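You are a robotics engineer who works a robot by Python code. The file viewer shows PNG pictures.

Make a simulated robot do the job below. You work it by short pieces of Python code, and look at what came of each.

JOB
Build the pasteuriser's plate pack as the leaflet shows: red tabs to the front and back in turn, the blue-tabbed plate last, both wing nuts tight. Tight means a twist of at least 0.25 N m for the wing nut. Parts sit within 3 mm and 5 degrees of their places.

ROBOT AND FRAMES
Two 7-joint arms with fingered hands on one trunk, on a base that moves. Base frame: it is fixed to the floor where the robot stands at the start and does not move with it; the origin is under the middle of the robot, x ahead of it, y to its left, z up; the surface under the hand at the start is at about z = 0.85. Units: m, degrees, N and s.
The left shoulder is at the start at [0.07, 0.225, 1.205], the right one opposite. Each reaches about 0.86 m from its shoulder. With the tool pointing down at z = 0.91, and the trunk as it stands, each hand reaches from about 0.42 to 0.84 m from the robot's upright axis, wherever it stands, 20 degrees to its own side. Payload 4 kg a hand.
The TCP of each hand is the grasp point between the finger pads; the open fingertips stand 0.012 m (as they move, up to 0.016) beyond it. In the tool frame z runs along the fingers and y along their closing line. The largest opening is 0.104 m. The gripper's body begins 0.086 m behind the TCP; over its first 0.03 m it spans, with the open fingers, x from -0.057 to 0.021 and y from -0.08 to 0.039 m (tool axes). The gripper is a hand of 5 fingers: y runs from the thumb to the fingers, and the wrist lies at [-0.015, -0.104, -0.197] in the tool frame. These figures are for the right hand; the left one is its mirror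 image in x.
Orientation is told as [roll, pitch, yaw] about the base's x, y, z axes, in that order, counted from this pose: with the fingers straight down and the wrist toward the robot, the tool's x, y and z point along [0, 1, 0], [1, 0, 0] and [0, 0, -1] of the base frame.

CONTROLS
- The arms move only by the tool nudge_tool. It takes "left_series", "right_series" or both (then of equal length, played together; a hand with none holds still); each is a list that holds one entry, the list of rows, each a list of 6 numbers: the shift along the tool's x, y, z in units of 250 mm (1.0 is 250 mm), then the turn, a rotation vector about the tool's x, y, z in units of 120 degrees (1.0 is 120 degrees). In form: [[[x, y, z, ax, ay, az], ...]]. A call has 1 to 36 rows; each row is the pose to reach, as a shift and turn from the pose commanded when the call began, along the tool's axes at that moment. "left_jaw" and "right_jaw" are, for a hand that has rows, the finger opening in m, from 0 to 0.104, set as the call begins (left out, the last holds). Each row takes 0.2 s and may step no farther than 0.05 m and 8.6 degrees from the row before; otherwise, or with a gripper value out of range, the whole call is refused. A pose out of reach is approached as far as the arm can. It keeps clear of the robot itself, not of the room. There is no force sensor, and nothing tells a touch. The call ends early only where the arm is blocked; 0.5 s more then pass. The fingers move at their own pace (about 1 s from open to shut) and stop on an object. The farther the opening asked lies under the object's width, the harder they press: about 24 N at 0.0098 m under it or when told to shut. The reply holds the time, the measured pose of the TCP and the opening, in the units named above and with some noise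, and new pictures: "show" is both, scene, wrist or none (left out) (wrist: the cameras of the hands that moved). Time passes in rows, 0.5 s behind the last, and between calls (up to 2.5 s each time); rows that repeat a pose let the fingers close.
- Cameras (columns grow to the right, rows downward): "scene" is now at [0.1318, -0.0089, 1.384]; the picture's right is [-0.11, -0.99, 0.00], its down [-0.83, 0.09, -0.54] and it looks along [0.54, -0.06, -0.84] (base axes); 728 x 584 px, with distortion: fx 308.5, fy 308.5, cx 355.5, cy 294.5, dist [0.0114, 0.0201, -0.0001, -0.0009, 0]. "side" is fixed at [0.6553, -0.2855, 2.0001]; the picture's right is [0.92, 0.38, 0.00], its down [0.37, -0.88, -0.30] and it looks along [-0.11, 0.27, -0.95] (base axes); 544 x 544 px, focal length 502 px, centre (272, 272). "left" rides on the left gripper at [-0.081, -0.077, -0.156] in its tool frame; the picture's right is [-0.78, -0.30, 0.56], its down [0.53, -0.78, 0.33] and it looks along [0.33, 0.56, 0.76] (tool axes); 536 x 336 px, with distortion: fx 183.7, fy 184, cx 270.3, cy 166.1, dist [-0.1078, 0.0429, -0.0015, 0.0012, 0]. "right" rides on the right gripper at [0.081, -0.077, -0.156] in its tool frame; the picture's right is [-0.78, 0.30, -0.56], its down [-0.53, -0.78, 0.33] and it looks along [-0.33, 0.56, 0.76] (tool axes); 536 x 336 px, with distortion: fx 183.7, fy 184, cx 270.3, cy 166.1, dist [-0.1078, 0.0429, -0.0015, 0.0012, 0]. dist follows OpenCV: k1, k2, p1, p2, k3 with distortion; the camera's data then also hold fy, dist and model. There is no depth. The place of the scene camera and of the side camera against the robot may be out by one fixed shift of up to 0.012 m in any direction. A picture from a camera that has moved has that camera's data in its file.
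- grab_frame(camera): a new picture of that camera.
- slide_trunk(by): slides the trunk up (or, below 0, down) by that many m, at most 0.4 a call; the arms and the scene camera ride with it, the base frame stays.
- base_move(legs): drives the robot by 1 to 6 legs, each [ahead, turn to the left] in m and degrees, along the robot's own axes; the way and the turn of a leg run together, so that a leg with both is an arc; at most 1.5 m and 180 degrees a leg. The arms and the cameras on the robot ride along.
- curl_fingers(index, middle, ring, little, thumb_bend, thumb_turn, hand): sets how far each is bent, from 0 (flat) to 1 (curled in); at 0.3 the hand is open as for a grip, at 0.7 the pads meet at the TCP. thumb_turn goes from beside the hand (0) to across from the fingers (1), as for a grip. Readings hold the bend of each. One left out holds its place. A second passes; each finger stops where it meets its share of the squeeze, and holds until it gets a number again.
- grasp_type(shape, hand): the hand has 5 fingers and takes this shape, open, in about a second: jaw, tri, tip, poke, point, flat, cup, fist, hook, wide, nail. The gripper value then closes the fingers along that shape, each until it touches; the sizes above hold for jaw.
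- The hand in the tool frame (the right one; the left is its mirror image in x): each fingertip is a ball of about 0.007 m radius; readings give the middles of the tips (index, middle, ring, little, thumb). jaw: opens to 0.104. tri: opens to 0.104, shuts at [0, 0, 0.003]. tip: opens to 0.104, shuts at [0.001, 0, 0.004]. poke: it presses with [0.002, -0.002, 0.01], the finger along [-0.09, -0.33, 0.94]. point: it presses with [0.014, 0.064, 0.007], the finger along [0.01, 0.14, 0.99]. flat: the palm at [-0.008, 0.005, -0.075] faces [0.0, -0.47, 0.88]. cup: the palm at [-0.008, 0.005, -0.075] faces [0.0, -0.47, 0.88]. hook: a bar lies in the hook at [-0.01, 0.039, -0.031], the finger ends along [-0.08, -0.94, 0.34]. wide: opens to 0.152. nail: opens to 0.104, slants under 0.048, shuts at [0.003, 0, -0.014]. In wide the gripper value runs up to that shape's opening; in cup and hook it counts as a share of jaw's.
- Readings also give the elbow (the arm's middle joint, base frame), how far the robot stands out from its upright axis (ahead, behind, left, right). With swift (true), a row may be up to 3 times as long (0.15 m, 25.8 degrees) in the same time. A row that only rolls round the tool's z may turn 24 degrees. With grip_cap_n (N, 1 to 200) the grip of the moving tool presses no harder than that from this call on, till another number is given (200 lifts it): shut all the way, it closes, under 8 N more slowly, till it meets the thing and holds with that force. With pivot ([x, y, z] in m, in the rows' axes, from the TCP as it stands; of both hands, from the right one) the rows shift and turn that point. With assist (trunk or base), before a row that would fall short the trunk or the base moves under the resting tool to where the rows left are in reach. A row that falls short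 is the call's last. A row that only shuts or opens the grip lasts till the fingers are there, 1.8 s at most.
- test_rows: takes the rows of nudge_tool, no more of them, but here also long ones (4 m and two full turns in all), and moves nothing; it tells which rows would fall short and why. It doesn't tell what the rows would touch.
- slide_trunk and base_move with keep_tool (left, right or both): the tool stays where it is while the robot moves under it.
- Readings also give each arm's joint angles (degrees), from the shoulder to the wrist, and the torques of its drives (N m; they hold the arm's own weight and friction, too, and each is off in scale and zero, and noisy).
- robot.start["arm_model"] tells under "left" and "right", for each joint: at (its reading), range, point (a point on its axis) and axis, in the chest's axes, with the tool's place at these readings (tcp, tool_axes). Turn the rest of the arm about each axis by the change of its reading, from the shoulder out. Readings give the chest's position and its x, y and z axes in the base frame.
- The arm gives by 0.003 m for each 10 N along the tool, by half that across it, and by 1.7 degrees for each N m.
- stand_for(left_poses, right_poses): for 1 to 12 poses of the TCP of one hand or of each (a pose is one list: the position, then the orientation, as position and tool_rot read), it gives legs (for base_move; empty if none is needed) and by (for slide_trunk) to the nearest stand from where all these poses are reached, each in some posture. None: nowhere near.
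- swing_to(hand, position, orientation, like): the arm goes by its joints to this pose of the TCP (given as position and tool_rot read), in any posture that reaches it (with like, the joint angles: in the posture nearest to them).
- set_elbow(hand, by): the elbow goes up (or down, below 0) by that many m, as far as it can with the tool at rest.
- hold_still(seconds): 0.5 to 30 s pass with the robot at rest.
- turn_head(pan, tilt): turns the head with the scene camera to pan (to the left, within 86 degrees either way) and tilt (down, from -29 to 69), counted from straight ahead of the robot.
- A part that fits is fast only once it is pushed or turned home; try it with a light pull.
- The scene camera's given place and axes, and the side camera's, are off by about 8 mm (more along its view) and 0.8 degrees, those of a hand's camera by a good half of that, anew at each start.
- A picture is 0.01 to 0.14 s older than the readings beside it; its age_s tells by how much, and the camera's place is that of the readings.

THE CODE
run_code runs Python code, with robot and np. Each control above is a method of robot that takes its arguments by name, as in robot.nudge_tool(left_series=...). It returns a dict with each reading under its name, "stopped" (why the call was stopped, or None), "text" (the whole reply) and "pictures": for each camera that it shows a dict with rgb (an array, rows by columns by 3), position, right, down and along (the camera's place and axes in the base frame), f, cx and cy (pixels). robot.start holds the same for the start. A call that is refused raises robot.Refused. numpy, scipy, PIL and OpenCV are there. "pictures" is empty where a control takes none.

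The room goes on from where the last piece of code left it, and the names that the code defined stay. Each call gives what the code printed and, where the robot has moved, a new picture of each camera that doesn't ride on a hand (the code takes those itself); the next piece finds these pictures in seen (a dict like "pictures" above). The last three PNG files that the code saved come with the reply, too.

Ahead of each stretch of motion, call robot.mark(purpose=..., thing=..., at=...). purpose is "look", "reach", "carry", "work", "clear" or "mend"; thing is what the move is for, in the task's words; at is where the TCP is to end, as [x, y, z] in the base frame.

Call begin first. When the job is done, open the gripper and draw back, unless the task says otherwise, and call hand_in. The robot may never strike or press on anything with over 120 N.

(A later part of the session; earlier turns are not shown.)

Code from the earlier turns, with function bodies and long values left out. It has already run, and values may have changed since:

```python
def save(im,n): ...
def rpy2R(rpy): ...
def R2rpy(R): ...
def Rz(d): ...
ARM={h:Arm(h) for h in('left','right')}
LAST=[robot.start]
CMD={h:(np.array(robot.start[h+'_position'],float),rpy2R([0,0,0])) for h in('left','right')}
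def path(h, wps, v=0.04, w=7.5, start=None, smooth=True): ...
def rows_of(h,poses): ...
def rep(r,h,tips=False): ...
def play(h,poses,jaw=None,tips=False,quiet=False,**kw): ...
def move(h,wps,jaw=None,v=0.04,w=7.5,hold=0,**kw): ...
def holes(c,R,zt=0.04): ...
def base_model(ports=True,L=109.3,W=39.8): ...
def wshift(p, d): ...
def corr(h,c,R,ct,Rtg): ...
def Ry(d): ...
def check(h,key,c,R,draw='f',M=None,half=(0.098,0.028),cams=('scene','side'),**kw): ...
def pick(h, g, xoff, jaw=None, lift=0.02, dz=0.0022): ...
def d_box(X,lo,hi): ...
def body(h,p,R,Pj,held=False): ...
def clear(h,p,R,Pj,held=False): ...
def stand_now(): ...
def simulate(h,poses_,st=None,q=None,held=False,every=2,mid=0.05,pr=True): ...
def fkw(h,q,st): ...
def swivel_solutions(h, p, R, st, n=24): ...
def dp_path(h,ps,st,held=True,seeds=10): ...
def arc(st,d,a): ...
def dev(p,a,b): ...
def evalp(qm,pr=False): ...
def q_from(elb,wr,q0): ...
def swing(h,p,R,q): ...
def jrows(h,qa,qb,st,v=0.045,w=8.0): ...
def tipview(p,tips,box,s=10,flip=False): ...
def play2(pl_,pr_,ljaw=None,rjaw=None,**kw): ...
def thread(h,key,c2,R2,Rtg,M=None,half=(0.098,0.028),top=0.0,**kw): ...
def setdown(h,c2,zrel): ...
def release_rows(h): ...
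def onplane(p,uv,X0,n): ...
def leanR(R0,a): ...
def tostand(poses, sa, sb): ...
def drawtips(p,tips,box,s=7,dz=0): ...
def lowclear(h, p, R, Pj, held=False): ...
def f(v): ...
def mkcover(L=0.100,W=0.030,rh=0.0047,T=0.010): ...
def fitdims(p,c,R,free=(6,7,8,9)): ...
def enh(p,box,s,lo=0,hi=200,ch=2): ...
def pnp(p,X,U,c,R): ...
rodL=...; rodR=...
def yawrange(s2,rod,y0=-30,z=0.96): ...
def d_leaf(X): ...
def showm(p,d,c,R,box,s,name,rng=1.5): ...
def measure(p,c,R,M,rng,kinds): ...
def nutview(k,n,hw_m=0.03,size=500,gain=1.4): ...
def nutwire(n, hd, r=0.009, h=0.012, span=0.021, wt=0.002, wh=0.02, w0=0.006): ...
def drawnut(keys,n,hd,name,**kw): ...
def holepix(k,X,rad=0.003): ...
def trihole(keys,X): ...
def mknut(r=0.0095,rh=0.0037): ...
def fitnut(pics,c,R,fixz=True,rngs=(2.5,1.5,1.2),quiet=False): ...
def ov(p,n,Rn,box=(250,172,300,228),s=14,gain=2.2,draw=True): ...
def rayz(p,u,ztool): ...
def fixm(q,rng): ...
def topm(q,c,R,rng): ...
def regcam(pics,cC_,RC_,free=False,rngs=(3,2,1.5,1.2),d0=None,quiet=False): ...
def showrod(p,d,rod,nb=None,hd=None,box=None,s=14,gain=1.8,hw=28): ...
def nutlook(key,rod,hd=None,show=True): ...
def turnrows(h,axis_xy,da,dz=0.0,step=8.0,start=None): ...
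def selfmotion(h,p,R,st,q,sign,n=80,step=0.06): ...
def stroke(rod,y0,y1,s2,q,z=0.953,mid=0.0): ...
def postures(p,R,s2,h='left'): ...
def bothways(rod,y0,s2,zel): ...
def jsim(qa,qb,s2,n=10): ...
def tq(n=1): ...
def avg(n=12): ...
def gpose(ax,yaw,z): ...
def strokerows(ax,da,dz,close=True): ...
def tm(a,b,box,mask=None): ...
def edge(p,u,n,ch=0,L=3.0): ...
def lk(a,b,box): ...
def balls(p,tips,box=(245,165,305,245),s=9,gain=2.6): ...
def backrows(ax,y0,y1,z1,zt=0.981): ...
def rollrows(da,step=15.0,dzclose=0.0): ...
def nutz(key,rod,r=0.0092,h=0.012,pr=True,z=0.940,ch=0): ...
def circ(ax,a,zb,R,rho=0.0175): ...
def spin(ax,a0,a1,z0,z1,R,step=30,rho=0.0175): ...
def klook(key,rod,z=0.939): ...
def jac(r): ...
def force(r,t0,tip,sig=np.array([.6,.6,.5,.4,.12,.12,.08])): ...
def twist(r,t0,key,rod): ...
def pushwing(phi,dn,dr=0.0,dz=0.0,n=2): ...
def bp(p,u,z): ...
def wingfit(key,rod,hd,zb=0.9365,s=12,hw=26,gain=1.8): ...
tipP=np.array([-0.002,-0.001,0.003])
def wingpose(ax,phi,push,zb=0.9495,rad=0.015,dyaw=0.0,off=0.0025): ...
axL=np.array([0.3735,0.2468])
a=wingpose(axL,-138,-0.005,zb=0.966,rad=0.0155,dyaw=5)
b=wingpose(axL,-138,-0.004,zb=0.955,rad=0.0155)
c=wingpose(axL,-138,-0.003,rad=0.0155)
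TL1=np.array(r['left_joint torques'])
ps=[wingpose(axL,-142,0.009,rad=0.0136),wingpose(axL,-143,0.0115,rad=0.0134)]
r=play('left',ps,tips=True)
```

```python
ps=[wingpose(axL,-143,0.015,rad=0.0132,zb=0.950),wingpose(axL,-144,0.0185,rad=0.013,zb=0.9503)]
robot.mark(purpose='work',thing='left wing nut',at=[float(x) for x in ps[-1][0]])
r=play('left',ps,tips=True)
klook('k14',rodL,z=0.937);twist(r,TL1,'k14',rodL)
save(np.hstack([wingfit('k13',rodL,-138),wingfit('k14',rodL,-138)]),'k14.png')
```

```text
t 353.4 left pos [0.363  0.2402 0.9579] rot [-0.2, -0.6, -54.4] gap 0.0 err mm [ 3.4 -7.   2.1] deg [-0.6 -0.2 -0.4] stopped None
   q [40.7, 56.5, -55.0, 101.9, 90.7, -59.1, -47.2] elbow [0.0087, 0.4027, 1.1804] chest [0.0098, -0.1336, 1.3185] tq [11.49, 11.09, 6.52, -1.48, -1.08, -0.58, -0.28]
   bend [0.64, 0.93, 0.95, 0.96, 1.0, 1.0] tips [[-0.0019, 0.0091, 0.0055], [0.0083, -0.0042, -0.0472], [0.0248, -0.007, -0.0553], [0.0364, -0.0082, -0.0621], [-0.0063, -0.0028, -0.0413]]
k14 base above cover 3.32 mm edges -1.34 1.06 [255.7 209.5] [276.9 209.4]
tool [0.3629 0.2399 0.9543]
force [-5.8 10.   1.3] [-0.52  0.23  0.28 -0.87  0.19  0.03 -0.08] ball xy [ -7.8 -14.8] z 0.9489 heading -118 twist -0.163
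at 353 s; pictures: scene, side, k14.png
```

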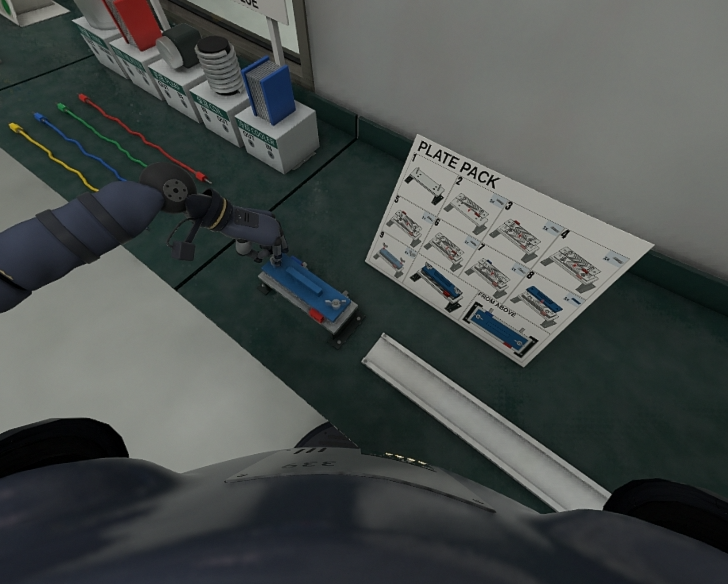

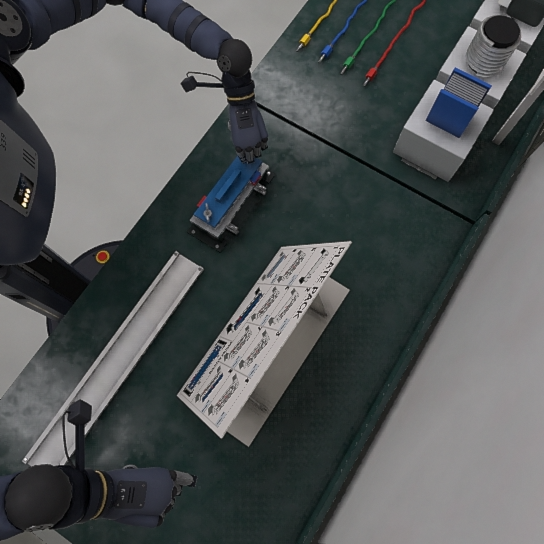

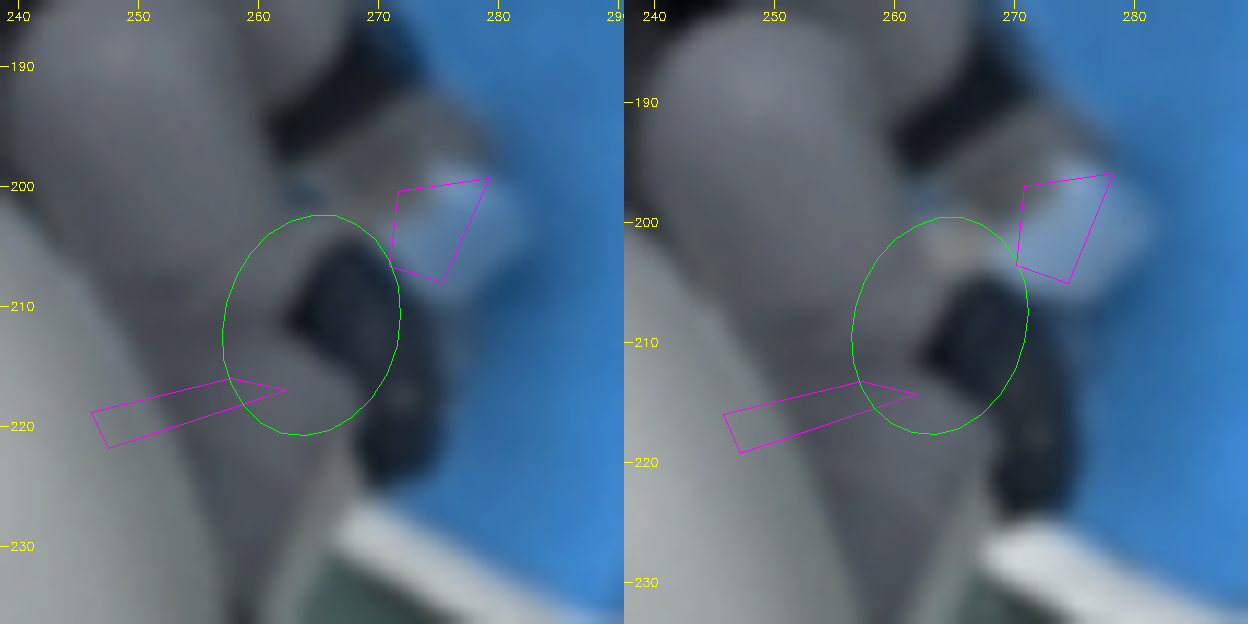

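```python
ps=[wingpose(axL,-144,0.0215,rad=0.0128,zb=0.950),wingpose(axL,-144.5,0.0245,rad=0.0126,zb=0.9497),wingpose(axL,-145,0.0275,rad=0.0124,zb=0.9494)]
robot.mark(purpose='work',thing='left wing nut',at=[float(x) for x in ps[-1][0]])
r=play('left',ps,tips=True)
klook('k15',rodL,z=0.937);twist(r,TL1,'k15',rodL)
save(np.hstack([wingfit('k14',rodL,-138),wingfit('k15',rodL,-138)]),'k15.png')
```

```text
t 354.5 left pos [0.3582 0.2468 0.9569] rot [-0.3, -0.5, -55.3] gap 0.0 err mm [ 3.3 -8.4  2. ] deg [-0.6 -0.  -0.3] stopped None
   q [40.3, 57.2, -54.6, 101.3, 92.3, -59.6, -49.7] elbow [0.0068, 0.4055, 1.1803] chest [0.0097, -0.1343, 1.3197] tq [11.9, 13.79, 6.44, -3.05, -2.07, -0.88, -0.35]
   bend [0.66, 0.93, 0.95, 0.96, 1.0, 1.0] tips [[-0.0019, 0.0061, 0.0056], [0.0083, -0.0042, -0.0472], [0.0248, -0.007, -0.0553], [0.0364, -0.0082, -0.0621], [-0.0063, -0.0028, -0.0413]]
k15 base above cover -1.32 mm edges -0.37 0.58 [255.8 204.6] [276.4 204.5]
tool [0.3587 0.2455 0.9535]
force [-6.8 14.8  0.8] [-0.19  0.33 -0.04 -0.69  0.15  0.03 -0.03] ball xy [-13.8  -6.9] z 0.948 heading -154 twist -0.251
at 355 s; pictures: scene, side, k15.png
```

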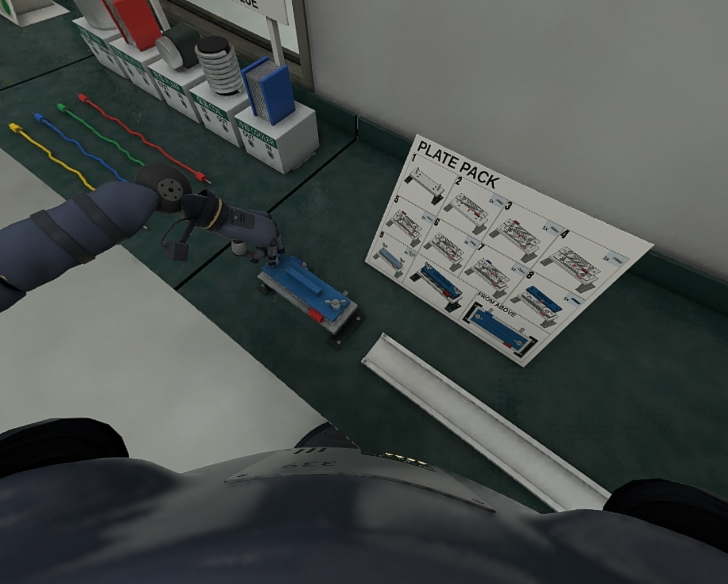

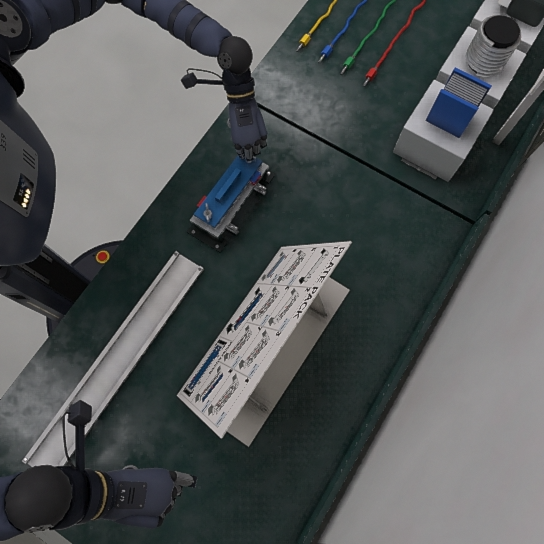

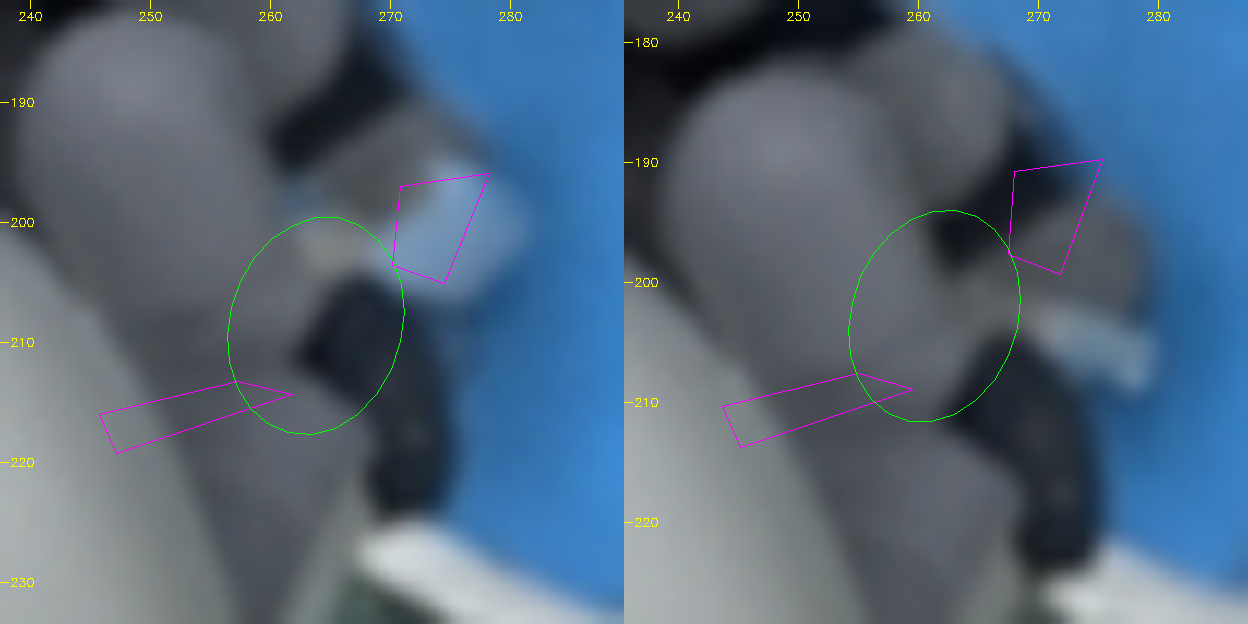

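```python
def follow(ax,phis,pushes,yaws,rad=0.0132,zb=0.9495):
    return [wingpose(ax,f_,p_,zb=zb,rad=rad,dyaw=y_-f_-90) for f_,p_,y_ in zip(phis,pushes,yaws)]
n=9
ps=follow(axL,np.r_[-157,-170,np.linspace(-181,-222,n-2)],np.r_[0.0255,0.0232,np.linspace(0.022,0.0255,n-2)],np.linspace(-55,-128,n+1)[1:])
t=robot.test_rows(left_series=[rows_of('left',ps)]);print(t['text'][:120])
for p_,R_ in [CMD['left']]+ps: print(((p_+R_@tipP-np.r_[axL,0.952])*1000).round(1),R2rpy(R_)[2].round())
q,w=simulate('left',ps,every=3,mid=0.0);print(np.degrees(q).round())
```

```text
every row is in reach
left fingertips at the last pose, as now bent (base frame): [[0.371, 0.261, 0.95], [0.385, 0.263, 
[-20.8   8.   -0.1] -55.0
[-18.6  10.    0. ] -63.0
[-15.5  11.7   0. ] -71.0
[-13.   13.2   0. ] -79.0
[-11.2  15.3   0. ] -87.0
[-9.2 17.   0. ] -96.0
[-6.9 18.6  0. ] -104.0
[-4.3 19.8  0. ] -112.0
[-1.6 20.6  0. ] -120.0
[ 1.2 21.1  0. ] -128.0
0 [0.357 0.257 0.955] [  0.   0. -63.] err 0.000 marg 47(j4) elb [0.02 0.4  1.18] {'leaf': (205, 'hand1'), 'wall': (504, 'hand8'), 'cooler': (328, 'hand8')}
3 [0.364 0.261 0.955] [  0.   0. -87.] err 0.000 marg 32(j6) elb [0.07 0.39 1.17] {'leaf': (213, 'hand10'), 'wall': (498, 'hand8'), 'cooler': (311, 'hand15')}
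6 [0.371 0.265 0.955] [   0.    0. -112.] err 0.000 marg 17(j6) elb [0.11 0.37 1.18] {'leaf': (211, 'hand10'), 'wall': (466, 'hand16'), 'cooler': (270, 'hand16')}
8 [0.376 0.266 0.955] [   0.    0. -128.] err 0.000 marg 10(j6) elb [0.14 0.36 1.18] {'leaf': (212, 'hand10'), 'wall': (435, 'hand16'), 'cooler': (251, 'hand16')}
[  59.   36.  -65.   70.   97. -105. -118.]
at 355 s; pictures: scene, side
```

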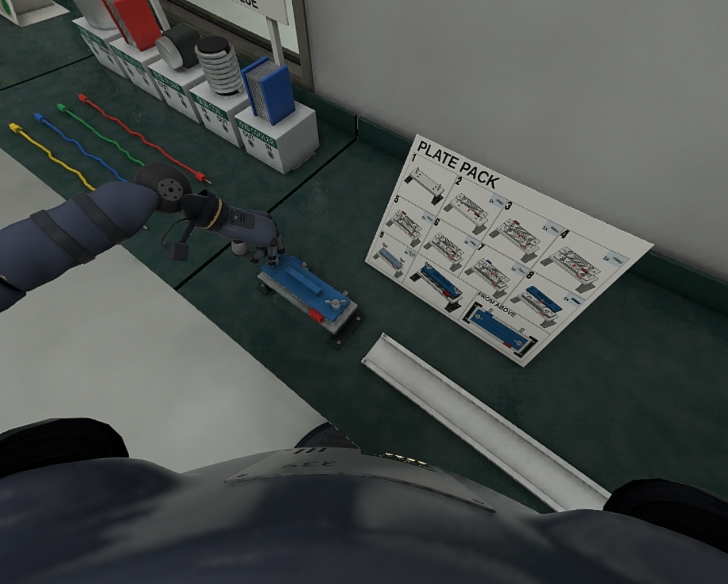

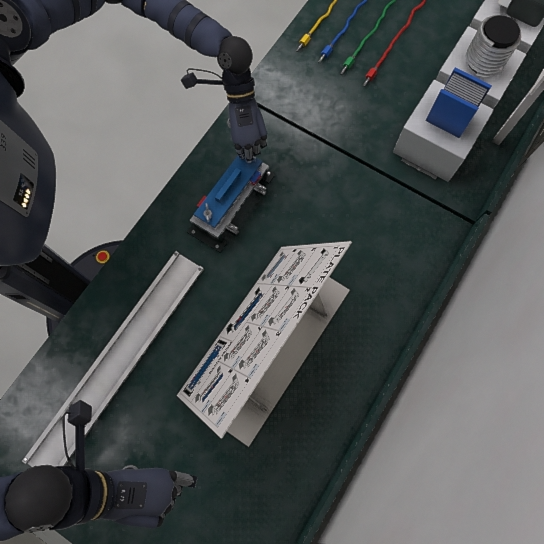

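```python
FREE=[([27.3,28.4,-62.4,131.3,4.8,-100.1,64.6],[9.05,-0.63,2.78,3.65,-0.65,0.37,0.01]),([28.9,31.3,-65.6,129.9,6.7,-94.3,64.7],[10.47,-0.32,3.06,4.03,-0.68,0.32,-0.09]),
([28.4,31.6,-65.4,130.0,6.4,-93.7,64.6],[9.58,0.82,3.2,4.22,-0.67,0.39,-0.06]),([29.2,31.0,-65.4,130.2,7.0,-95.0,64.6],[9.33,-0.43,3.01,3.77,-0.71,0.32,-0.07]),
([31.4,29.9,-62.0,131.0,10.6,-98.0,62.1],[10.57,0.3,3.5,3.46,-0.47,0.39,-0.12]),([32.3,49.5,-49.3,121.0,28.9,-74.9,49.9],[10.71,3.54,4.75,3.11,-0.61,0.44,0.0]),
([27.7,52.4,-51.1,123.9,24.6,-72.0,53.8],[10.41,5.13,5.17,3.27,-0.54,0.37,-0.08]),([41.1,57.6,-55.1,111.1,74.1,-54.6,-16.1],[12.15,4.56,5.76,1.97,0.21,0.73,0.01]),
([41.0,54.9,-56.4,104.2,83.6,-56.3,-35.8],[12.01,4.71,5.84,2.4,0.26,0.77,-0.02]),([-25.1,82.3,9.4,103.3,41.1,-72.5,89.4],[7.27,12.42,6.46,-0.2,-0.64,0.16,-0.03]),
([-24.9,82.3,9.3,103.2,41.1,-72.5,89.3],[7.44,13.0,5.86,-0.41,-0.65,0.08,-0.02]),([65.3,19.0,-85.4,86.7,99.7,-102.8,-116.8],[16.1,-1.33,4.97,0.84,0.56,-0.29,-0.1]),
(robot.start['left_joint angles'],robot.start['left_joint torques'])]
SIG=np.array([.5,.5,.35,.3,.1,.1,.06])
def greg(q):
    t,Rt_,P,A=ARM['left'].fk(np.radians(q));z=np.array([0,0,1.]);cols=[]
    def col(x,n): return np.array([np.cross(A[j],x-P[j])@z if j<n else 0 for j in range(7)])
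    c0=col(P[5],7);cols=[c0]+[col(P[5]+Rt_[:,k],7)-c0 for k in range(3)]+[col(P[5],4)*1.0,col(P[3],3)]
    return np.c_[np.array(cols).T,np.eye(7)]
def gfit():
    global GP
    A_=np.vstack([greg(q)/SIG[:,None] for q,t in FREE]+[np.c_[np.zeros((7,6)),np.diag(1/SIG)]]);b_=np.r_[np.concatenate([np.array(t)/SIG for q,t in FREE]),np.zeros(7)]
    GP=np.linalg.lstsq(A_,b_,rcond=1e-9)[0];print(GP.round(2));print('rms',np.std([np.array(t)-greg(q)@GP for q,t in FREE],0).round(2))
gfit()
T0of=lambda r:greg(r['left_joint angles'])@GP
twist(LAST[0],T0of(LAST[0]),'k15',rodL)
n=5
ps=follow(axL,[-157,-170,-182,-192,-202],[0.0258,0.0242,0.0238,0.0248,0.026],np.linspace(-55,-96,n+1)[1:],rad=0.0136)
robot.mark(purpose='work',thing='left wing nut',at=[float(x) for x in ps[-1][0]])
r=play('left',ps,tips=True)
klook('k16',rodL,z=0.937);twist(r,T0of(r),'k16',rodL)
save(np.hstack([wingfit('k15',rodL,-180),wingfit('k16',rodL,-202)]),'k16.png')
```

```text
[-5.077e+01  1.000e-02  7.100e-01 -3.780e+00  7.078e+01  2.517e+01
  8.100e-01 -8.100e-01 -8.800e-01 -9.100e-01 -0.000e+00  6.000e-02
 -4.000e-02]
rms [0.38 0.42 0.23 0.24 0.06 0.07 0.04]
force [-5.4 14.2 -0.4] [-0.28  0.28  0.06 -0.24  0.05  0.03  0.03] ball xy [-13.8  -6.9] z 0.948 heading -154 twist -0.232
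t 356.1 left pos [0.369 0.265 0.954] rot [0.1, 0.0, -96.2] gap 0.0 err mm [-0.1 -1.5 -1. ] deg [-0.  -0.1 -0.2] stopped None
   q [51.5, 44.5, -58.9, 80.2, 100.6, -88.0, -91.4] elbow [0.0862, 0.3863, 1.1757] chest [0.0081, -0.1304, 1.3199] tq [15.27, 3.1, 5.47, 1.81, 0.78, 0.05, 0.01]
   bend [0.71, 0.93, 0.95, 0.96, 1.0, 1.0] tips [[-0.003, 0.0012, 0.0025], [0.0083, -0.0042, -0.0472], [0.0248, -0.007, -0.0553], [0.0364, -0.0082, -0.0621], [-0.0063, -0.0028, -0.0413]]
k16 base above cover 2.53 mm edges 1.41 -1.49 [255.  193.1] [275.6 192.7]
tool [0.3693 0.2649 0.952 ]
force [-0.1 -0.2  0.3] [ 0.09 -0.12 -0.05 -0.14 -0.    0.01  0.05] ball xy [-8.3 17.8] z 0.9495 heading 115 twist 0.003
at 356 s; pictures: scene, side, k16.png
```

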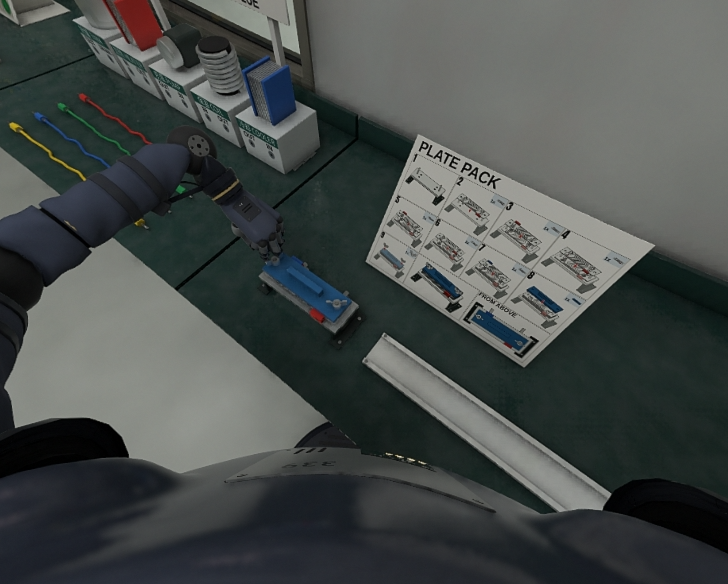

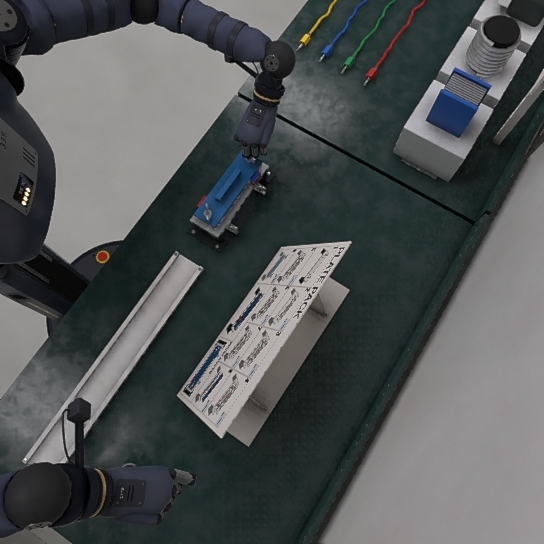

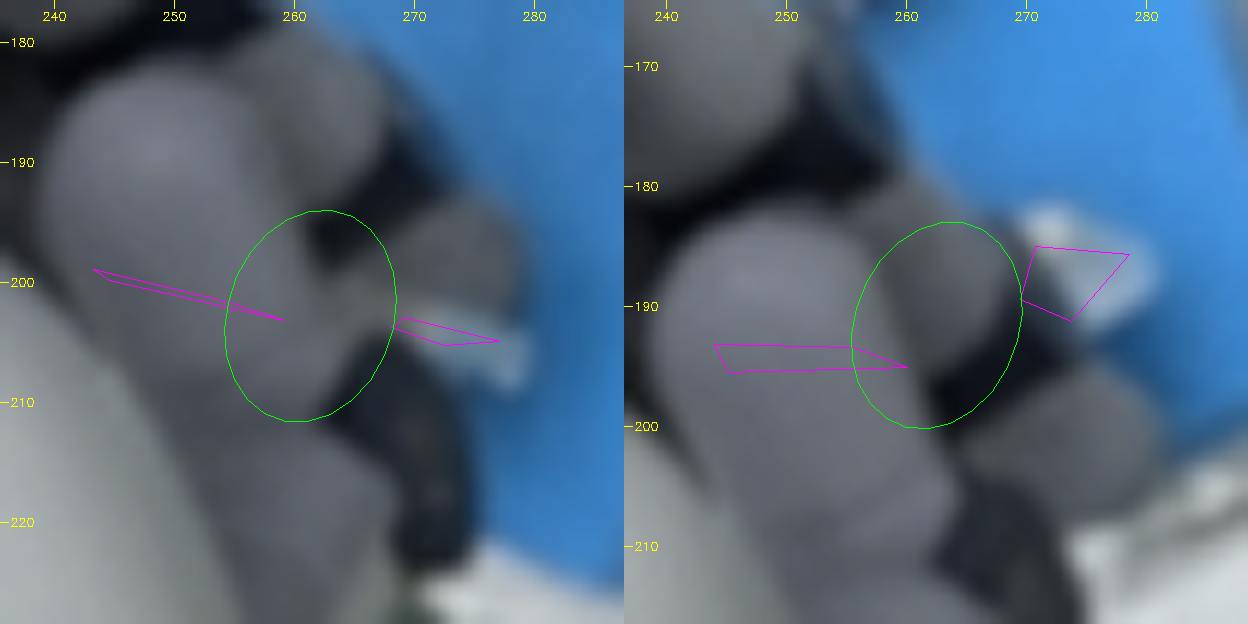

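```python
FREE.append((r['left_joint angles'],r['left_joint torques']))
p0,R_=CMD['left']
axR=np.array([0.3453,0.0791])
up=(p0+[0,0.001,0.014],R_)
ps=[up]+path('left',[(p0+[-0.001,-0.008,0.03],[0,0,-90]),(np.r_[axR,0.984],[0,0,-4])],start=up,w=8.3)
robot.mark(purpose='reach',thing='right wing nut',at=[float(axR[0]),float(axR[1]),0.954])
r=play('left',ps);FREE.append((r['left_joint angles'],r['left_joint torques']))
r=robot.grasp_type(shape='tip',hand='left');LAST[0]=r;rep(r,'left',True);FREE.append((r['left_joint angles'],r['left_joint torques']))
klook('k17',rodR,z=0.937)
save(np.hstack([wingfit('k17',rodR,-62),wingfit('k17s',rodL,-198,s=24,hw=13)]),'k17.png')
```

```text
t 359.3 left pos [0.3464 0.0776 0.9852] rot [-0.3, 0.0, -4.1] gap 0.0 err mm [ 1.1 -1.5  1.2] deg [-0.3  0.  -0.1] stopped None
   q [32.6, 37.1, -61.5, 133.2, 21.5, -84.0, 47.5] elbow [0.0581, 0.3339, 1.094] chest [0.0086, -0.1302, 1.32] tq [9.65, 1.64, 3.67, 3.57, -0.55, 0.68, 0.02]
t 360.2 left pos [0.3454 0.0774 0.9843] rot [-0.2, 0.2, -4.2] gap 0.0993 err mm [ 0.1 -1.7  0.3] deg [-0.2  0.2 -0.2] stopped None
   q [32.6, 37.2, -61.5, 133.2, 21.6, -83.8, 47.3] elbow [0.0581, 0.3339, 1.094] chest [0.0086, -0.1306, 1.3199] tq [10.24, 1.51, 3.69, 3.42, -0.44, 0.61, 0.01]
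   bend [0.31, 0.93, 0.95, 0.96, 0.32, 0.97] tips [[0.0, 0.0562, 0.0025], [0.0083, -0.0042, -0.0472], [0.0248, -0.007, -0.0553], [0.0373, -0.01, -0.0616], [-0.0013, -0.0557, 0.003]]
k17 base above cover 4.17 mm edges 0.88 -0.87 [279.3 209.3] [299.  209.8]
tool [0.3464 0.0785 0.9815]
at 360 s; pictures: scene, side, k17.png
```

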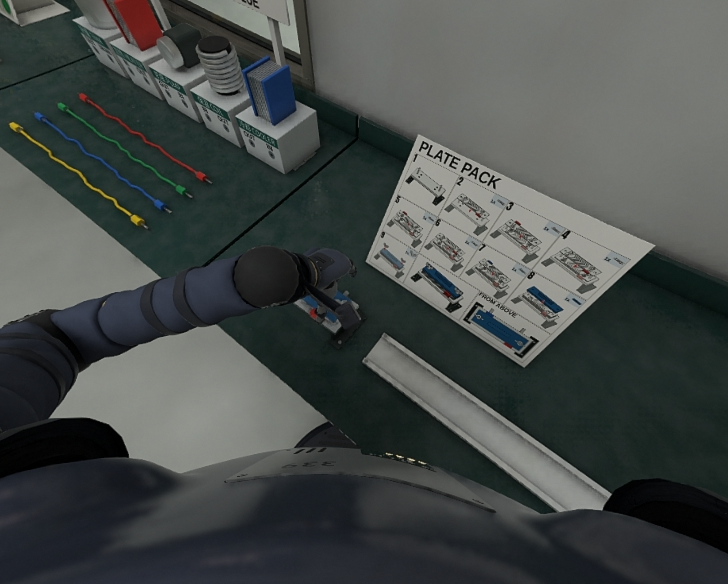

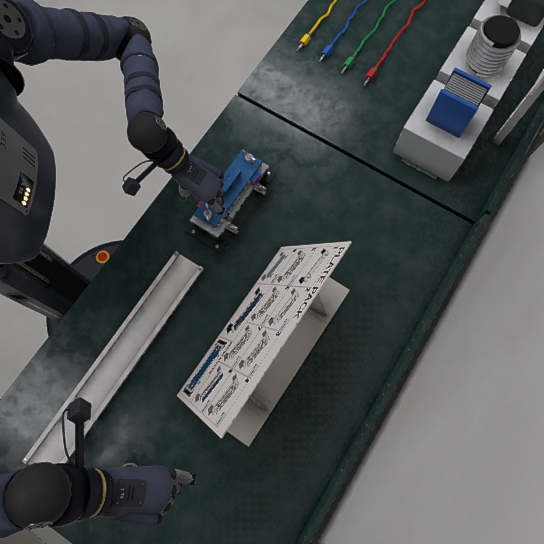

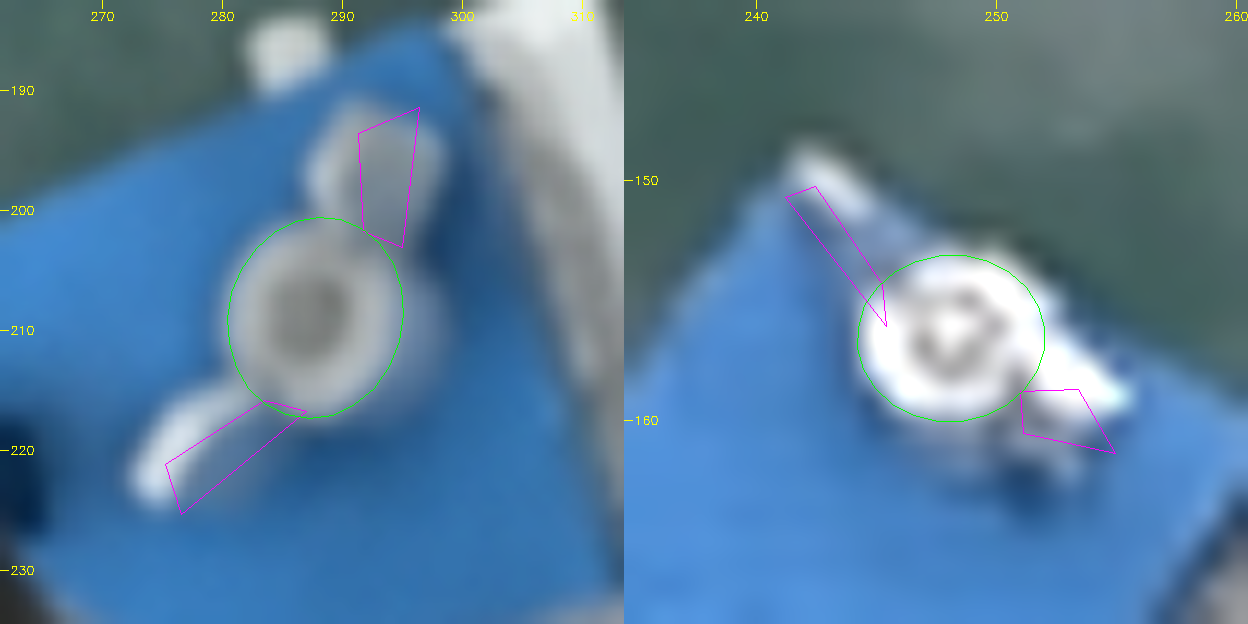

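```python
gfit()
axR=np.array([0.3452,0.0793]);Rg=rpy2R([0,0,-7])
r=move('left',[(np.r_[axR,0.960],Rg,0.012),(np.r_[axR,0.954],Rg,0.006)],jaw=0.034);FREE.append((r['left_joint angles'],r['left_joint torques']))
def wrench(r,pr=True):
    t,Rt_,P,A=jac(r);x=t+Rt_@np.array([0,0,0.004]);J=np.c_[np.cross(A,x-P),A];d=np.array(r['left_joint torques'])-T0of(r)
    M_=np.vstack([J/SIG[:,None],np.diag([0,0,0,1/0.06,1/0.06,0])]);w=np.linalg.lstsq(M_,np.r_[d/SIG,np.zeros(6)],rcond=None)[0];C=np.linalg.inv(M_.T@M_)
    if pr: print('   F',w[:3].round(1),'M',w[3:].round(2),'twist %.2f +- %.2f'%(-w[5],C[5,5]**.5),'res',(d-J@w).round(2))
    return -w[5]
wrench(r)
robot.mark(purpose='work',thing='right wing nut',at=[float(axR[0]),float(axR[1]),0.954])
p0,R_=CMD['left']
r=play('left',[(p0,R_)]+[(p0,Rz(-10*i)@R_) for i in range(1,8)],jaw=0.0,tips=True,grip_cap_n=200);wrench(r)
klook('k18',rodR,z=0.937)
save(np.hstack([wingfit('k18',rodR,-120),wingfit('k18s',rodR,-120,s=24,hw=13)]),'k18.png')
```

```text
[ 3.2180e+02  0.0000e+00  7.2000e-01  1.8600e+00 -3.0186e+02  2.5290e+01
  8.1000e-01 -7.8000e-01 -8.7000e-01 -9.0000e-01  1.0000e-02  7.0000e-02
 -3.0000e-02]
rms [0.36 0.41 0.21 0.22 0.07 0.07 0.04]
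t 361.5 left pos [0.3445 0.0789 0.9552] rot [-0.2, 0.3, -7.1] gap 0.0351 err mm [-0.7 -0.4  1.2] deg [-0.2  0.3 -0.1] stopped None
   q [30.1, 38.6, -63.1, 129.8, 20.1, -77.0, 44.4] elbow [0.0435, 0.336, 1.092] chest [0.0086, -0.1305, 1.3199] tq [9.86, 1.54, 3.62, 4.31, -0.47, 0.62, -0.02]
   F [-0.6 -0.1  1. ] M [ 0.   -0.01  0.  ] twist -0.00 +- 0.08 res [-0.05  0.22 -0.2   0.09 -0.03  0.01  0.  ]
t 364.2 left pos [0.3463 0.0785 0.9575] rot [0.0, -0.3, -76.8] gap 0.0077 err mm [ 1.1 -0.8  3.5] deg [-0.3 -0.1  0.2] stopped None
   q [50.1, 42.4, -71.5, 110.8, 83.8, -61.3, -42.0] elbow [0.0911, 0.3723, 1.158] chest [0.0096, -0.1293, 1.3207] tq [10.05, 1.45, 2.09, 2.02, 0.49, -0.5, -0.11]
   bend [0.71, 1.0, 1.0, 1.0, 0.67, 0.99] tips [[-0.0021, 0.0053, 0.0021], [0.0084, -0.0028, -0.0575], [0.0249, -0.0053, -0.0665], [0.0372, -0.0056, -0.0719], [-0.006, -0.0078, 0.0015]]
   F [-3.3 -0.5 -6.3] M [ 0.    0.01 -0.2 ] twist 0.20 +- 0.08 res [ 0.43 -0.42 -0.11 -0.15  0.01 -0.03  0.01]
k18 base above cover 1.93 mm edges 0.57 -0.55 [268.6 204.4] [290.3 204.6]
tool [0.3477 0.0792 0.9557]
at 364 s; pictures: scene, side, k18.png
```

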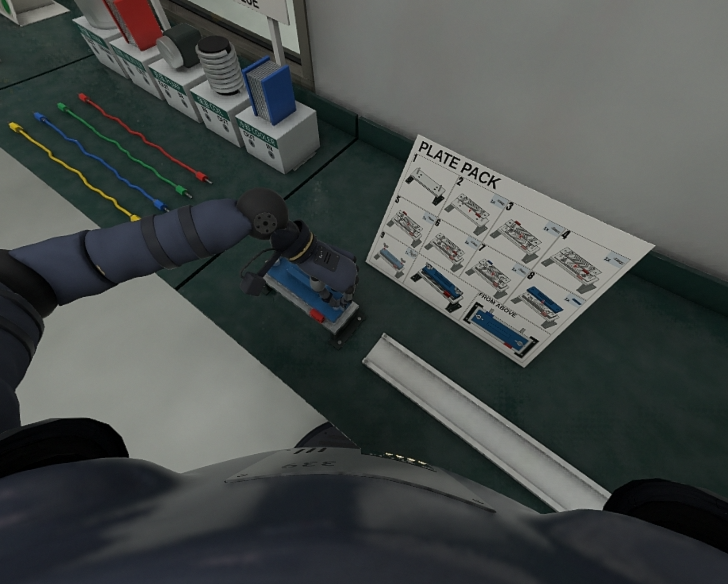

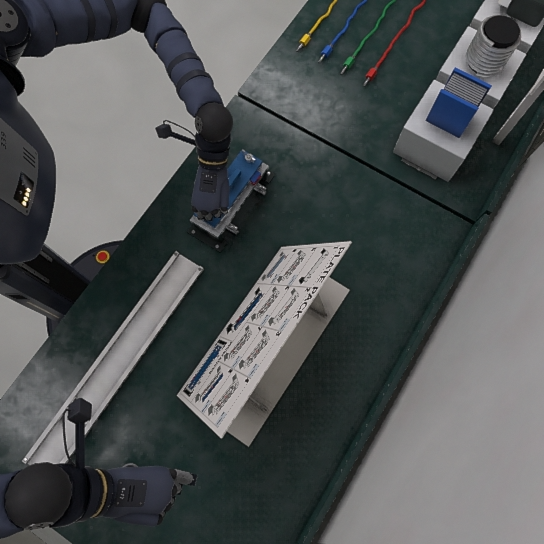

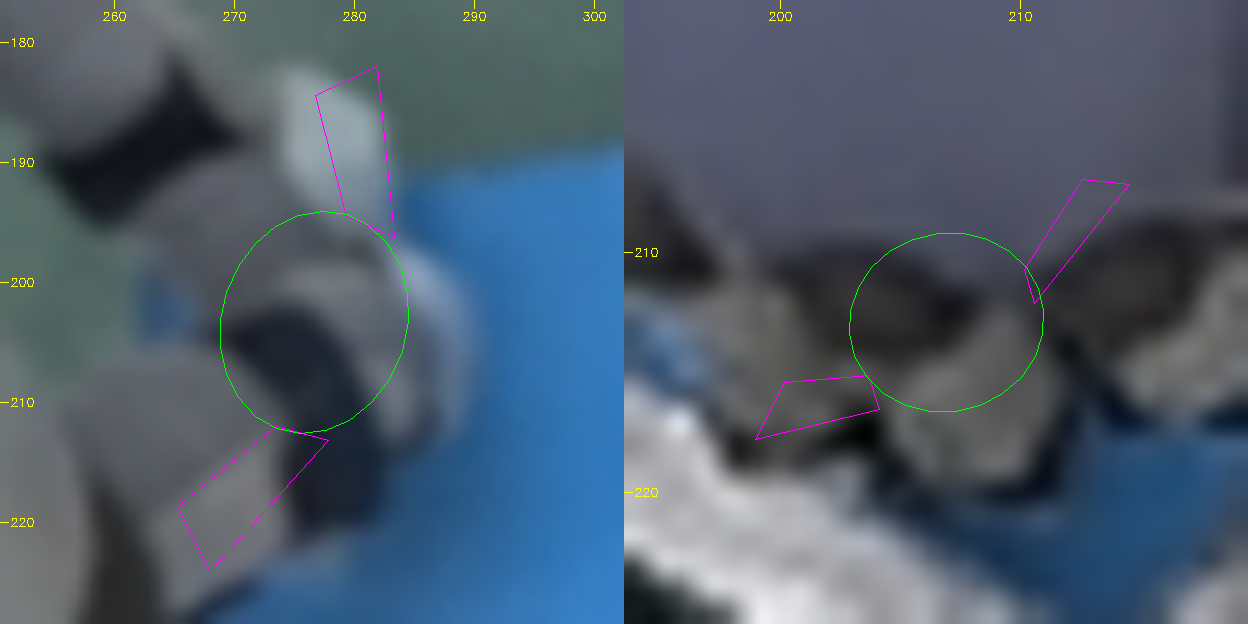

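```python
p0,R_=CMD['left'];Rg=rpy2R([0,0,-69]);pg=np.r_[axR,0.9515]
robot.mark(purpose='mend',thing='right wing nut',at=[float(x) for x in pg])
r=play('left',[(p0,R_),(p0+[0,0,-0.001],Rg),(pg,Rg)],jaw=0.028,tips=True);wrench(r)
klook('k19',rodR,z=0.937)
save(np.hstack([wingfit('k18',rodR,-116),wingfit('k19',rodR,-116)]),'k19.png')
t=robot.test_rows(left_series=[rows_of('left',[(pg,Rz(-10*i)@Rg) for i in range(1,15)])]);print(t['text'][:500])
```

```text
t 365.9 left pos [0.3453 0.0788 0.9518] rot [-0.4, 0.0, -69.4] gap 0.0258 err mm [ 0.1 -0.5  0.3] deg [-0.1  0.4 -0.4] stopped None
   q [49.3, 43.8, -72.8, 113.3, 78.3, -57.5, -32.6] elbow [0.084, 0.3764, 1.1603] chest [0.0093, -0.1292, 1.3204] tq [12.02, 1.92, 5.66, 2.73, 0.38, 0.72, -0.1]
   bend [0.58, 0.93, 0.95, 0.96, 0.6, 1.0] tips [[-0.0002, 0.021, 0.0036], [0.0081, -0.0037, -0.0472], [0.0251, -0.0065, -0.055], [0.036, -0.0088, -0.0614], [-0.0001, -0.0217, 0.0033]]
   F [0.  0.1 0.5] M [-0.01 -0.01 -0.07] twist 0.07 +- 0.08 res [-0.64  0.46  0.24 -0.    0.03  0.03 -0.02]
k19 base above cover 3.03 mm edges 1.14 -1.17 [262.7 204.3] [285.  204.4]
tool [0.3457 0.0785 0.9493]
every row is in reach
left fingertips at the last pose, as now bent (base frame): [[0.327, 0.089, 0.948], [0.345, 0.07, 0.999], [0.339, 0.053, 1.007], [0.336, 0.043, 1.014], [0.364, 0.068, 0.949]]
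at 366 s; pictures: scene, side, k19.png
```

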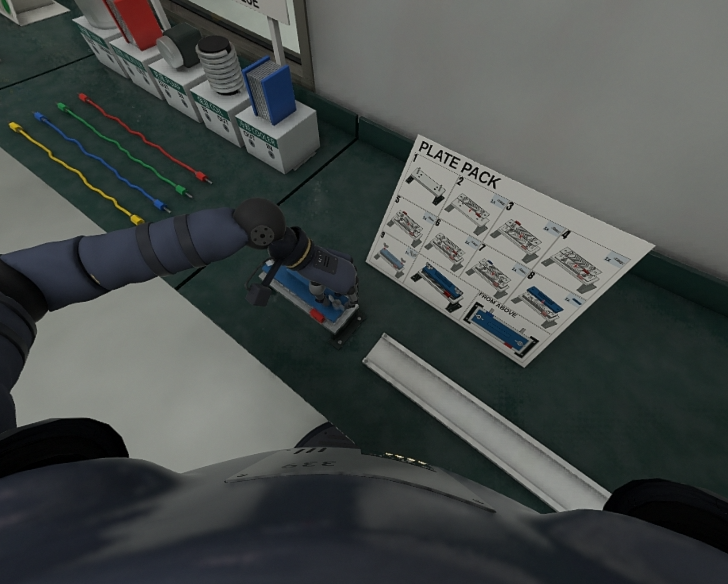

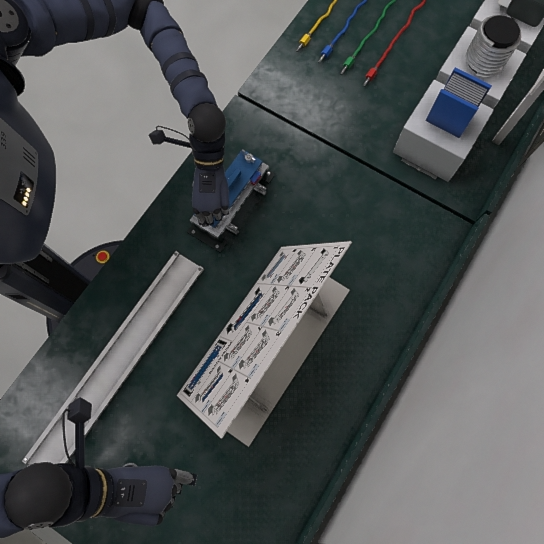

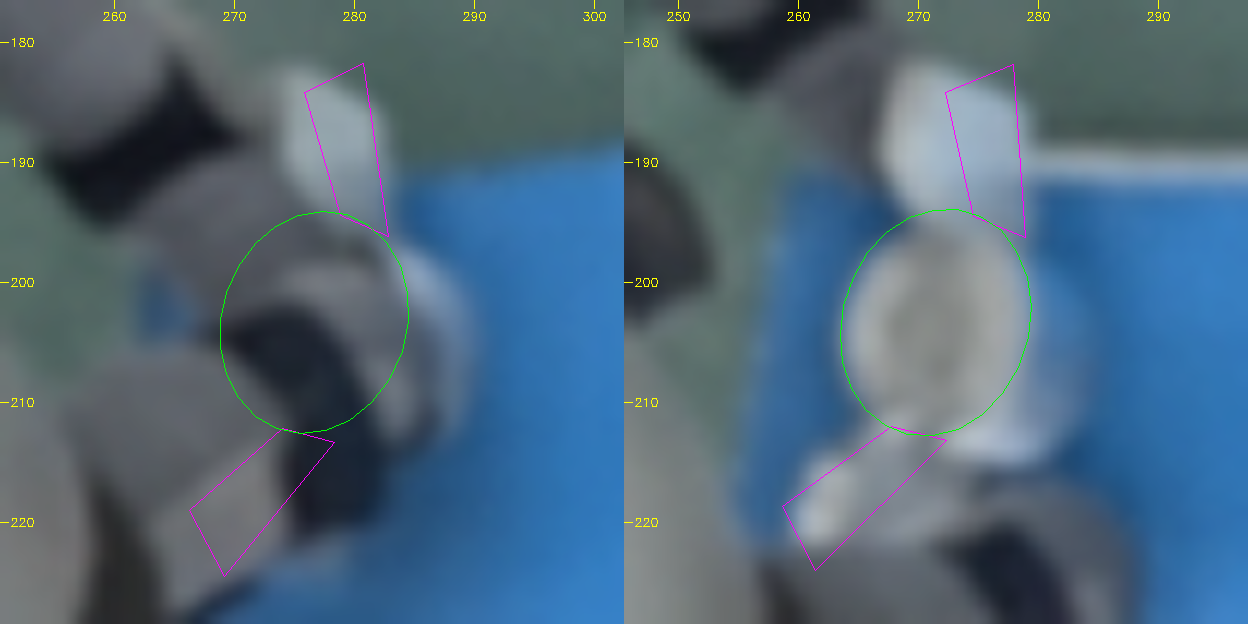

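```python
FREE.append((r['left_joint angles'],r['left_joint torques']))
robot.mark(purpose='work',thing='right wing nut',at=[float(x) for x in pg])
p0,R_=CMD['left']
r=play('left',[(p0,R_)]+[(p0,Rz(-10*i)@R_) for i in range(1,8)],jaw=0.013,tips=True);wrench(r)
klook('k20',rodR,z=0.937)
save(np.hstack([wingfit('k20',rodR,-165),wingfit('k20s',rodR,-165,s=24,hw=13)]),'k20.png')
```

```text
t 368.2 left pos [0.3463 0.0759 0.9515] rot [-0.4, -0.6, -139.0] gap 0.0128 err mm [ 1.1 -3.4  0. ] deg [-0.1  0.7 -0. ] stopped None
   q [60.4, 25.0, -79.4, 89.5, 100.4, -93.4, -98.7] elbow [0.188, 0.3212, 1.1738] chest [0.0089, -0.131, 1.3216] tq [15.3, 0.06, 4.06, 1.55, 0.61, -1.32, -0.09]
   bend [0.64, 0.96, 0.98, 0.99, 0.65, 0.99] tips [[-0.0006, 0.0145, 0.0044], [0.008, -0.004, -0.0523], [0.0245, -0.0074, -0.0605], [0.0362, -0.0072, -0.0648], [-0.0047, -0.0144, 0.0028]]
   F [-3.1  3.4  0.3] M [ 0.01  0.01 -0.32] twist 0.32 +- 0.07 res [ 0.34 -0.65 -0.2  -0.32  0.01 -0.03  0.01]
k20 base above cover 0.21 mm edges 0.1 -0.08 [265.8 204.7] [287.6 204.9]
tool [0.3461 0.0787 0.9515]
at 368 s; pictures: scene, side, k20.png
```

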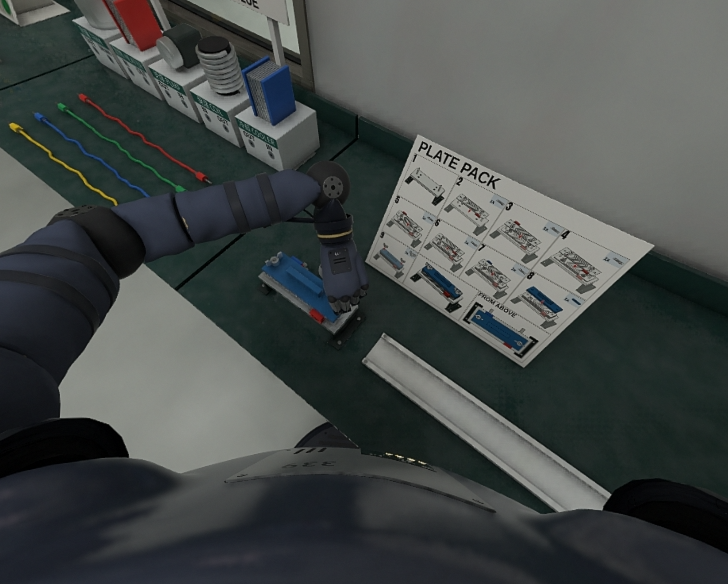

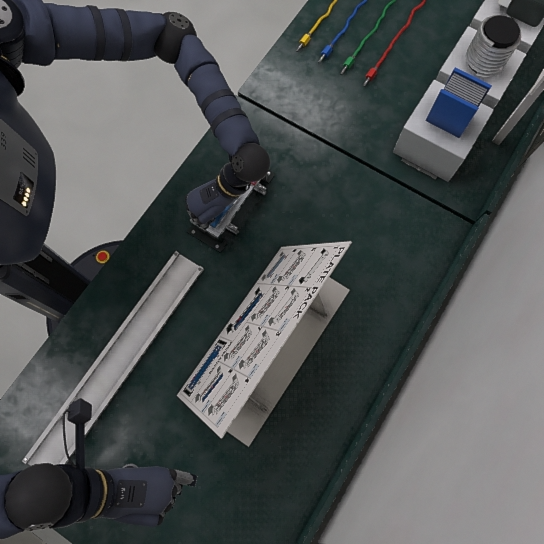

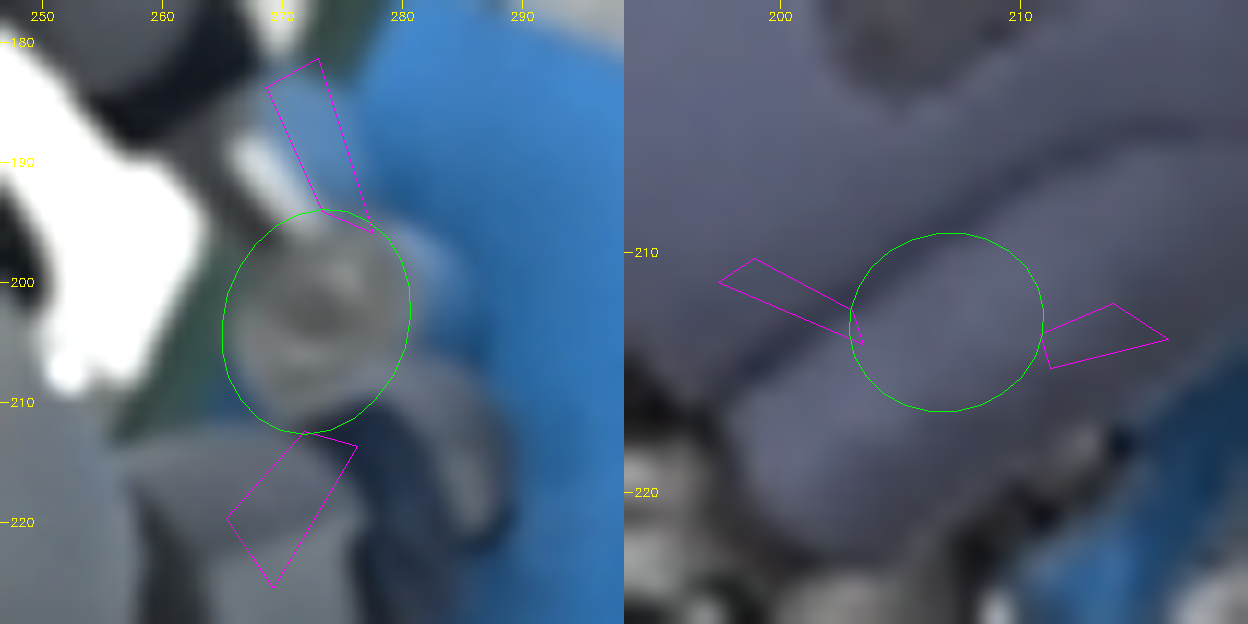

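```python
p0,R_=CMD['left']
r=play('left',[(p0,Rz(-10*i)@R_) for i in range(1,4)],tips=True);wrench(r)
TRs=[r]
klook('k21',rodR,z=0.937)
save(np.hstack([wingfit('k20',rodR,-163),wingfit('k21',rodR,-190)]),'k21.png')
```

```text
t 369.3 left pos [0.3452 0.0765 0.9518] rot [0.2, -0.3, -168.8] gap 0.0137 err mm [ 0.  -2.8  0.3] deg [-0.3  0.3  0.2] stopped None
   q [66.6, 17.7, -88.1, 86.0, 99.9, -103.1, -120.7] elbow [0.2291, 0.293, 1.1946] chest [0.0089, -0.1316, 1.3191] tq [16.62, 0.2, 4.59, 0.28, 0.16, -1.51, -0.12]
   bend [0.63, 0.94, 0.96, 0.97, 0.64, 0.99] tips [[-0.0006, 0.0145, 0.0044], [0.0088, -0.004, -0.0499], [0.025, -0.0062, -0.0571], [0.0373, -0.0081, -0.0645], [-0.0057, -0.0148, 0.0036]]
   F [-0.9  4.9  1. ] M [-0.02  0.02 -0.32] twist 0.32 +- 0.07 res [ 0.   -0.25 -0.01 -0.59  0.06 -0.02 -0.02]
k21 base above cover 1.78 mm edges 0.76 -0.75 [265.7 204.4] [287.9 204.5]
tool [0.3454 0.0767 0.9501]
at 369 s; pictures: scene, side, k21.png
```

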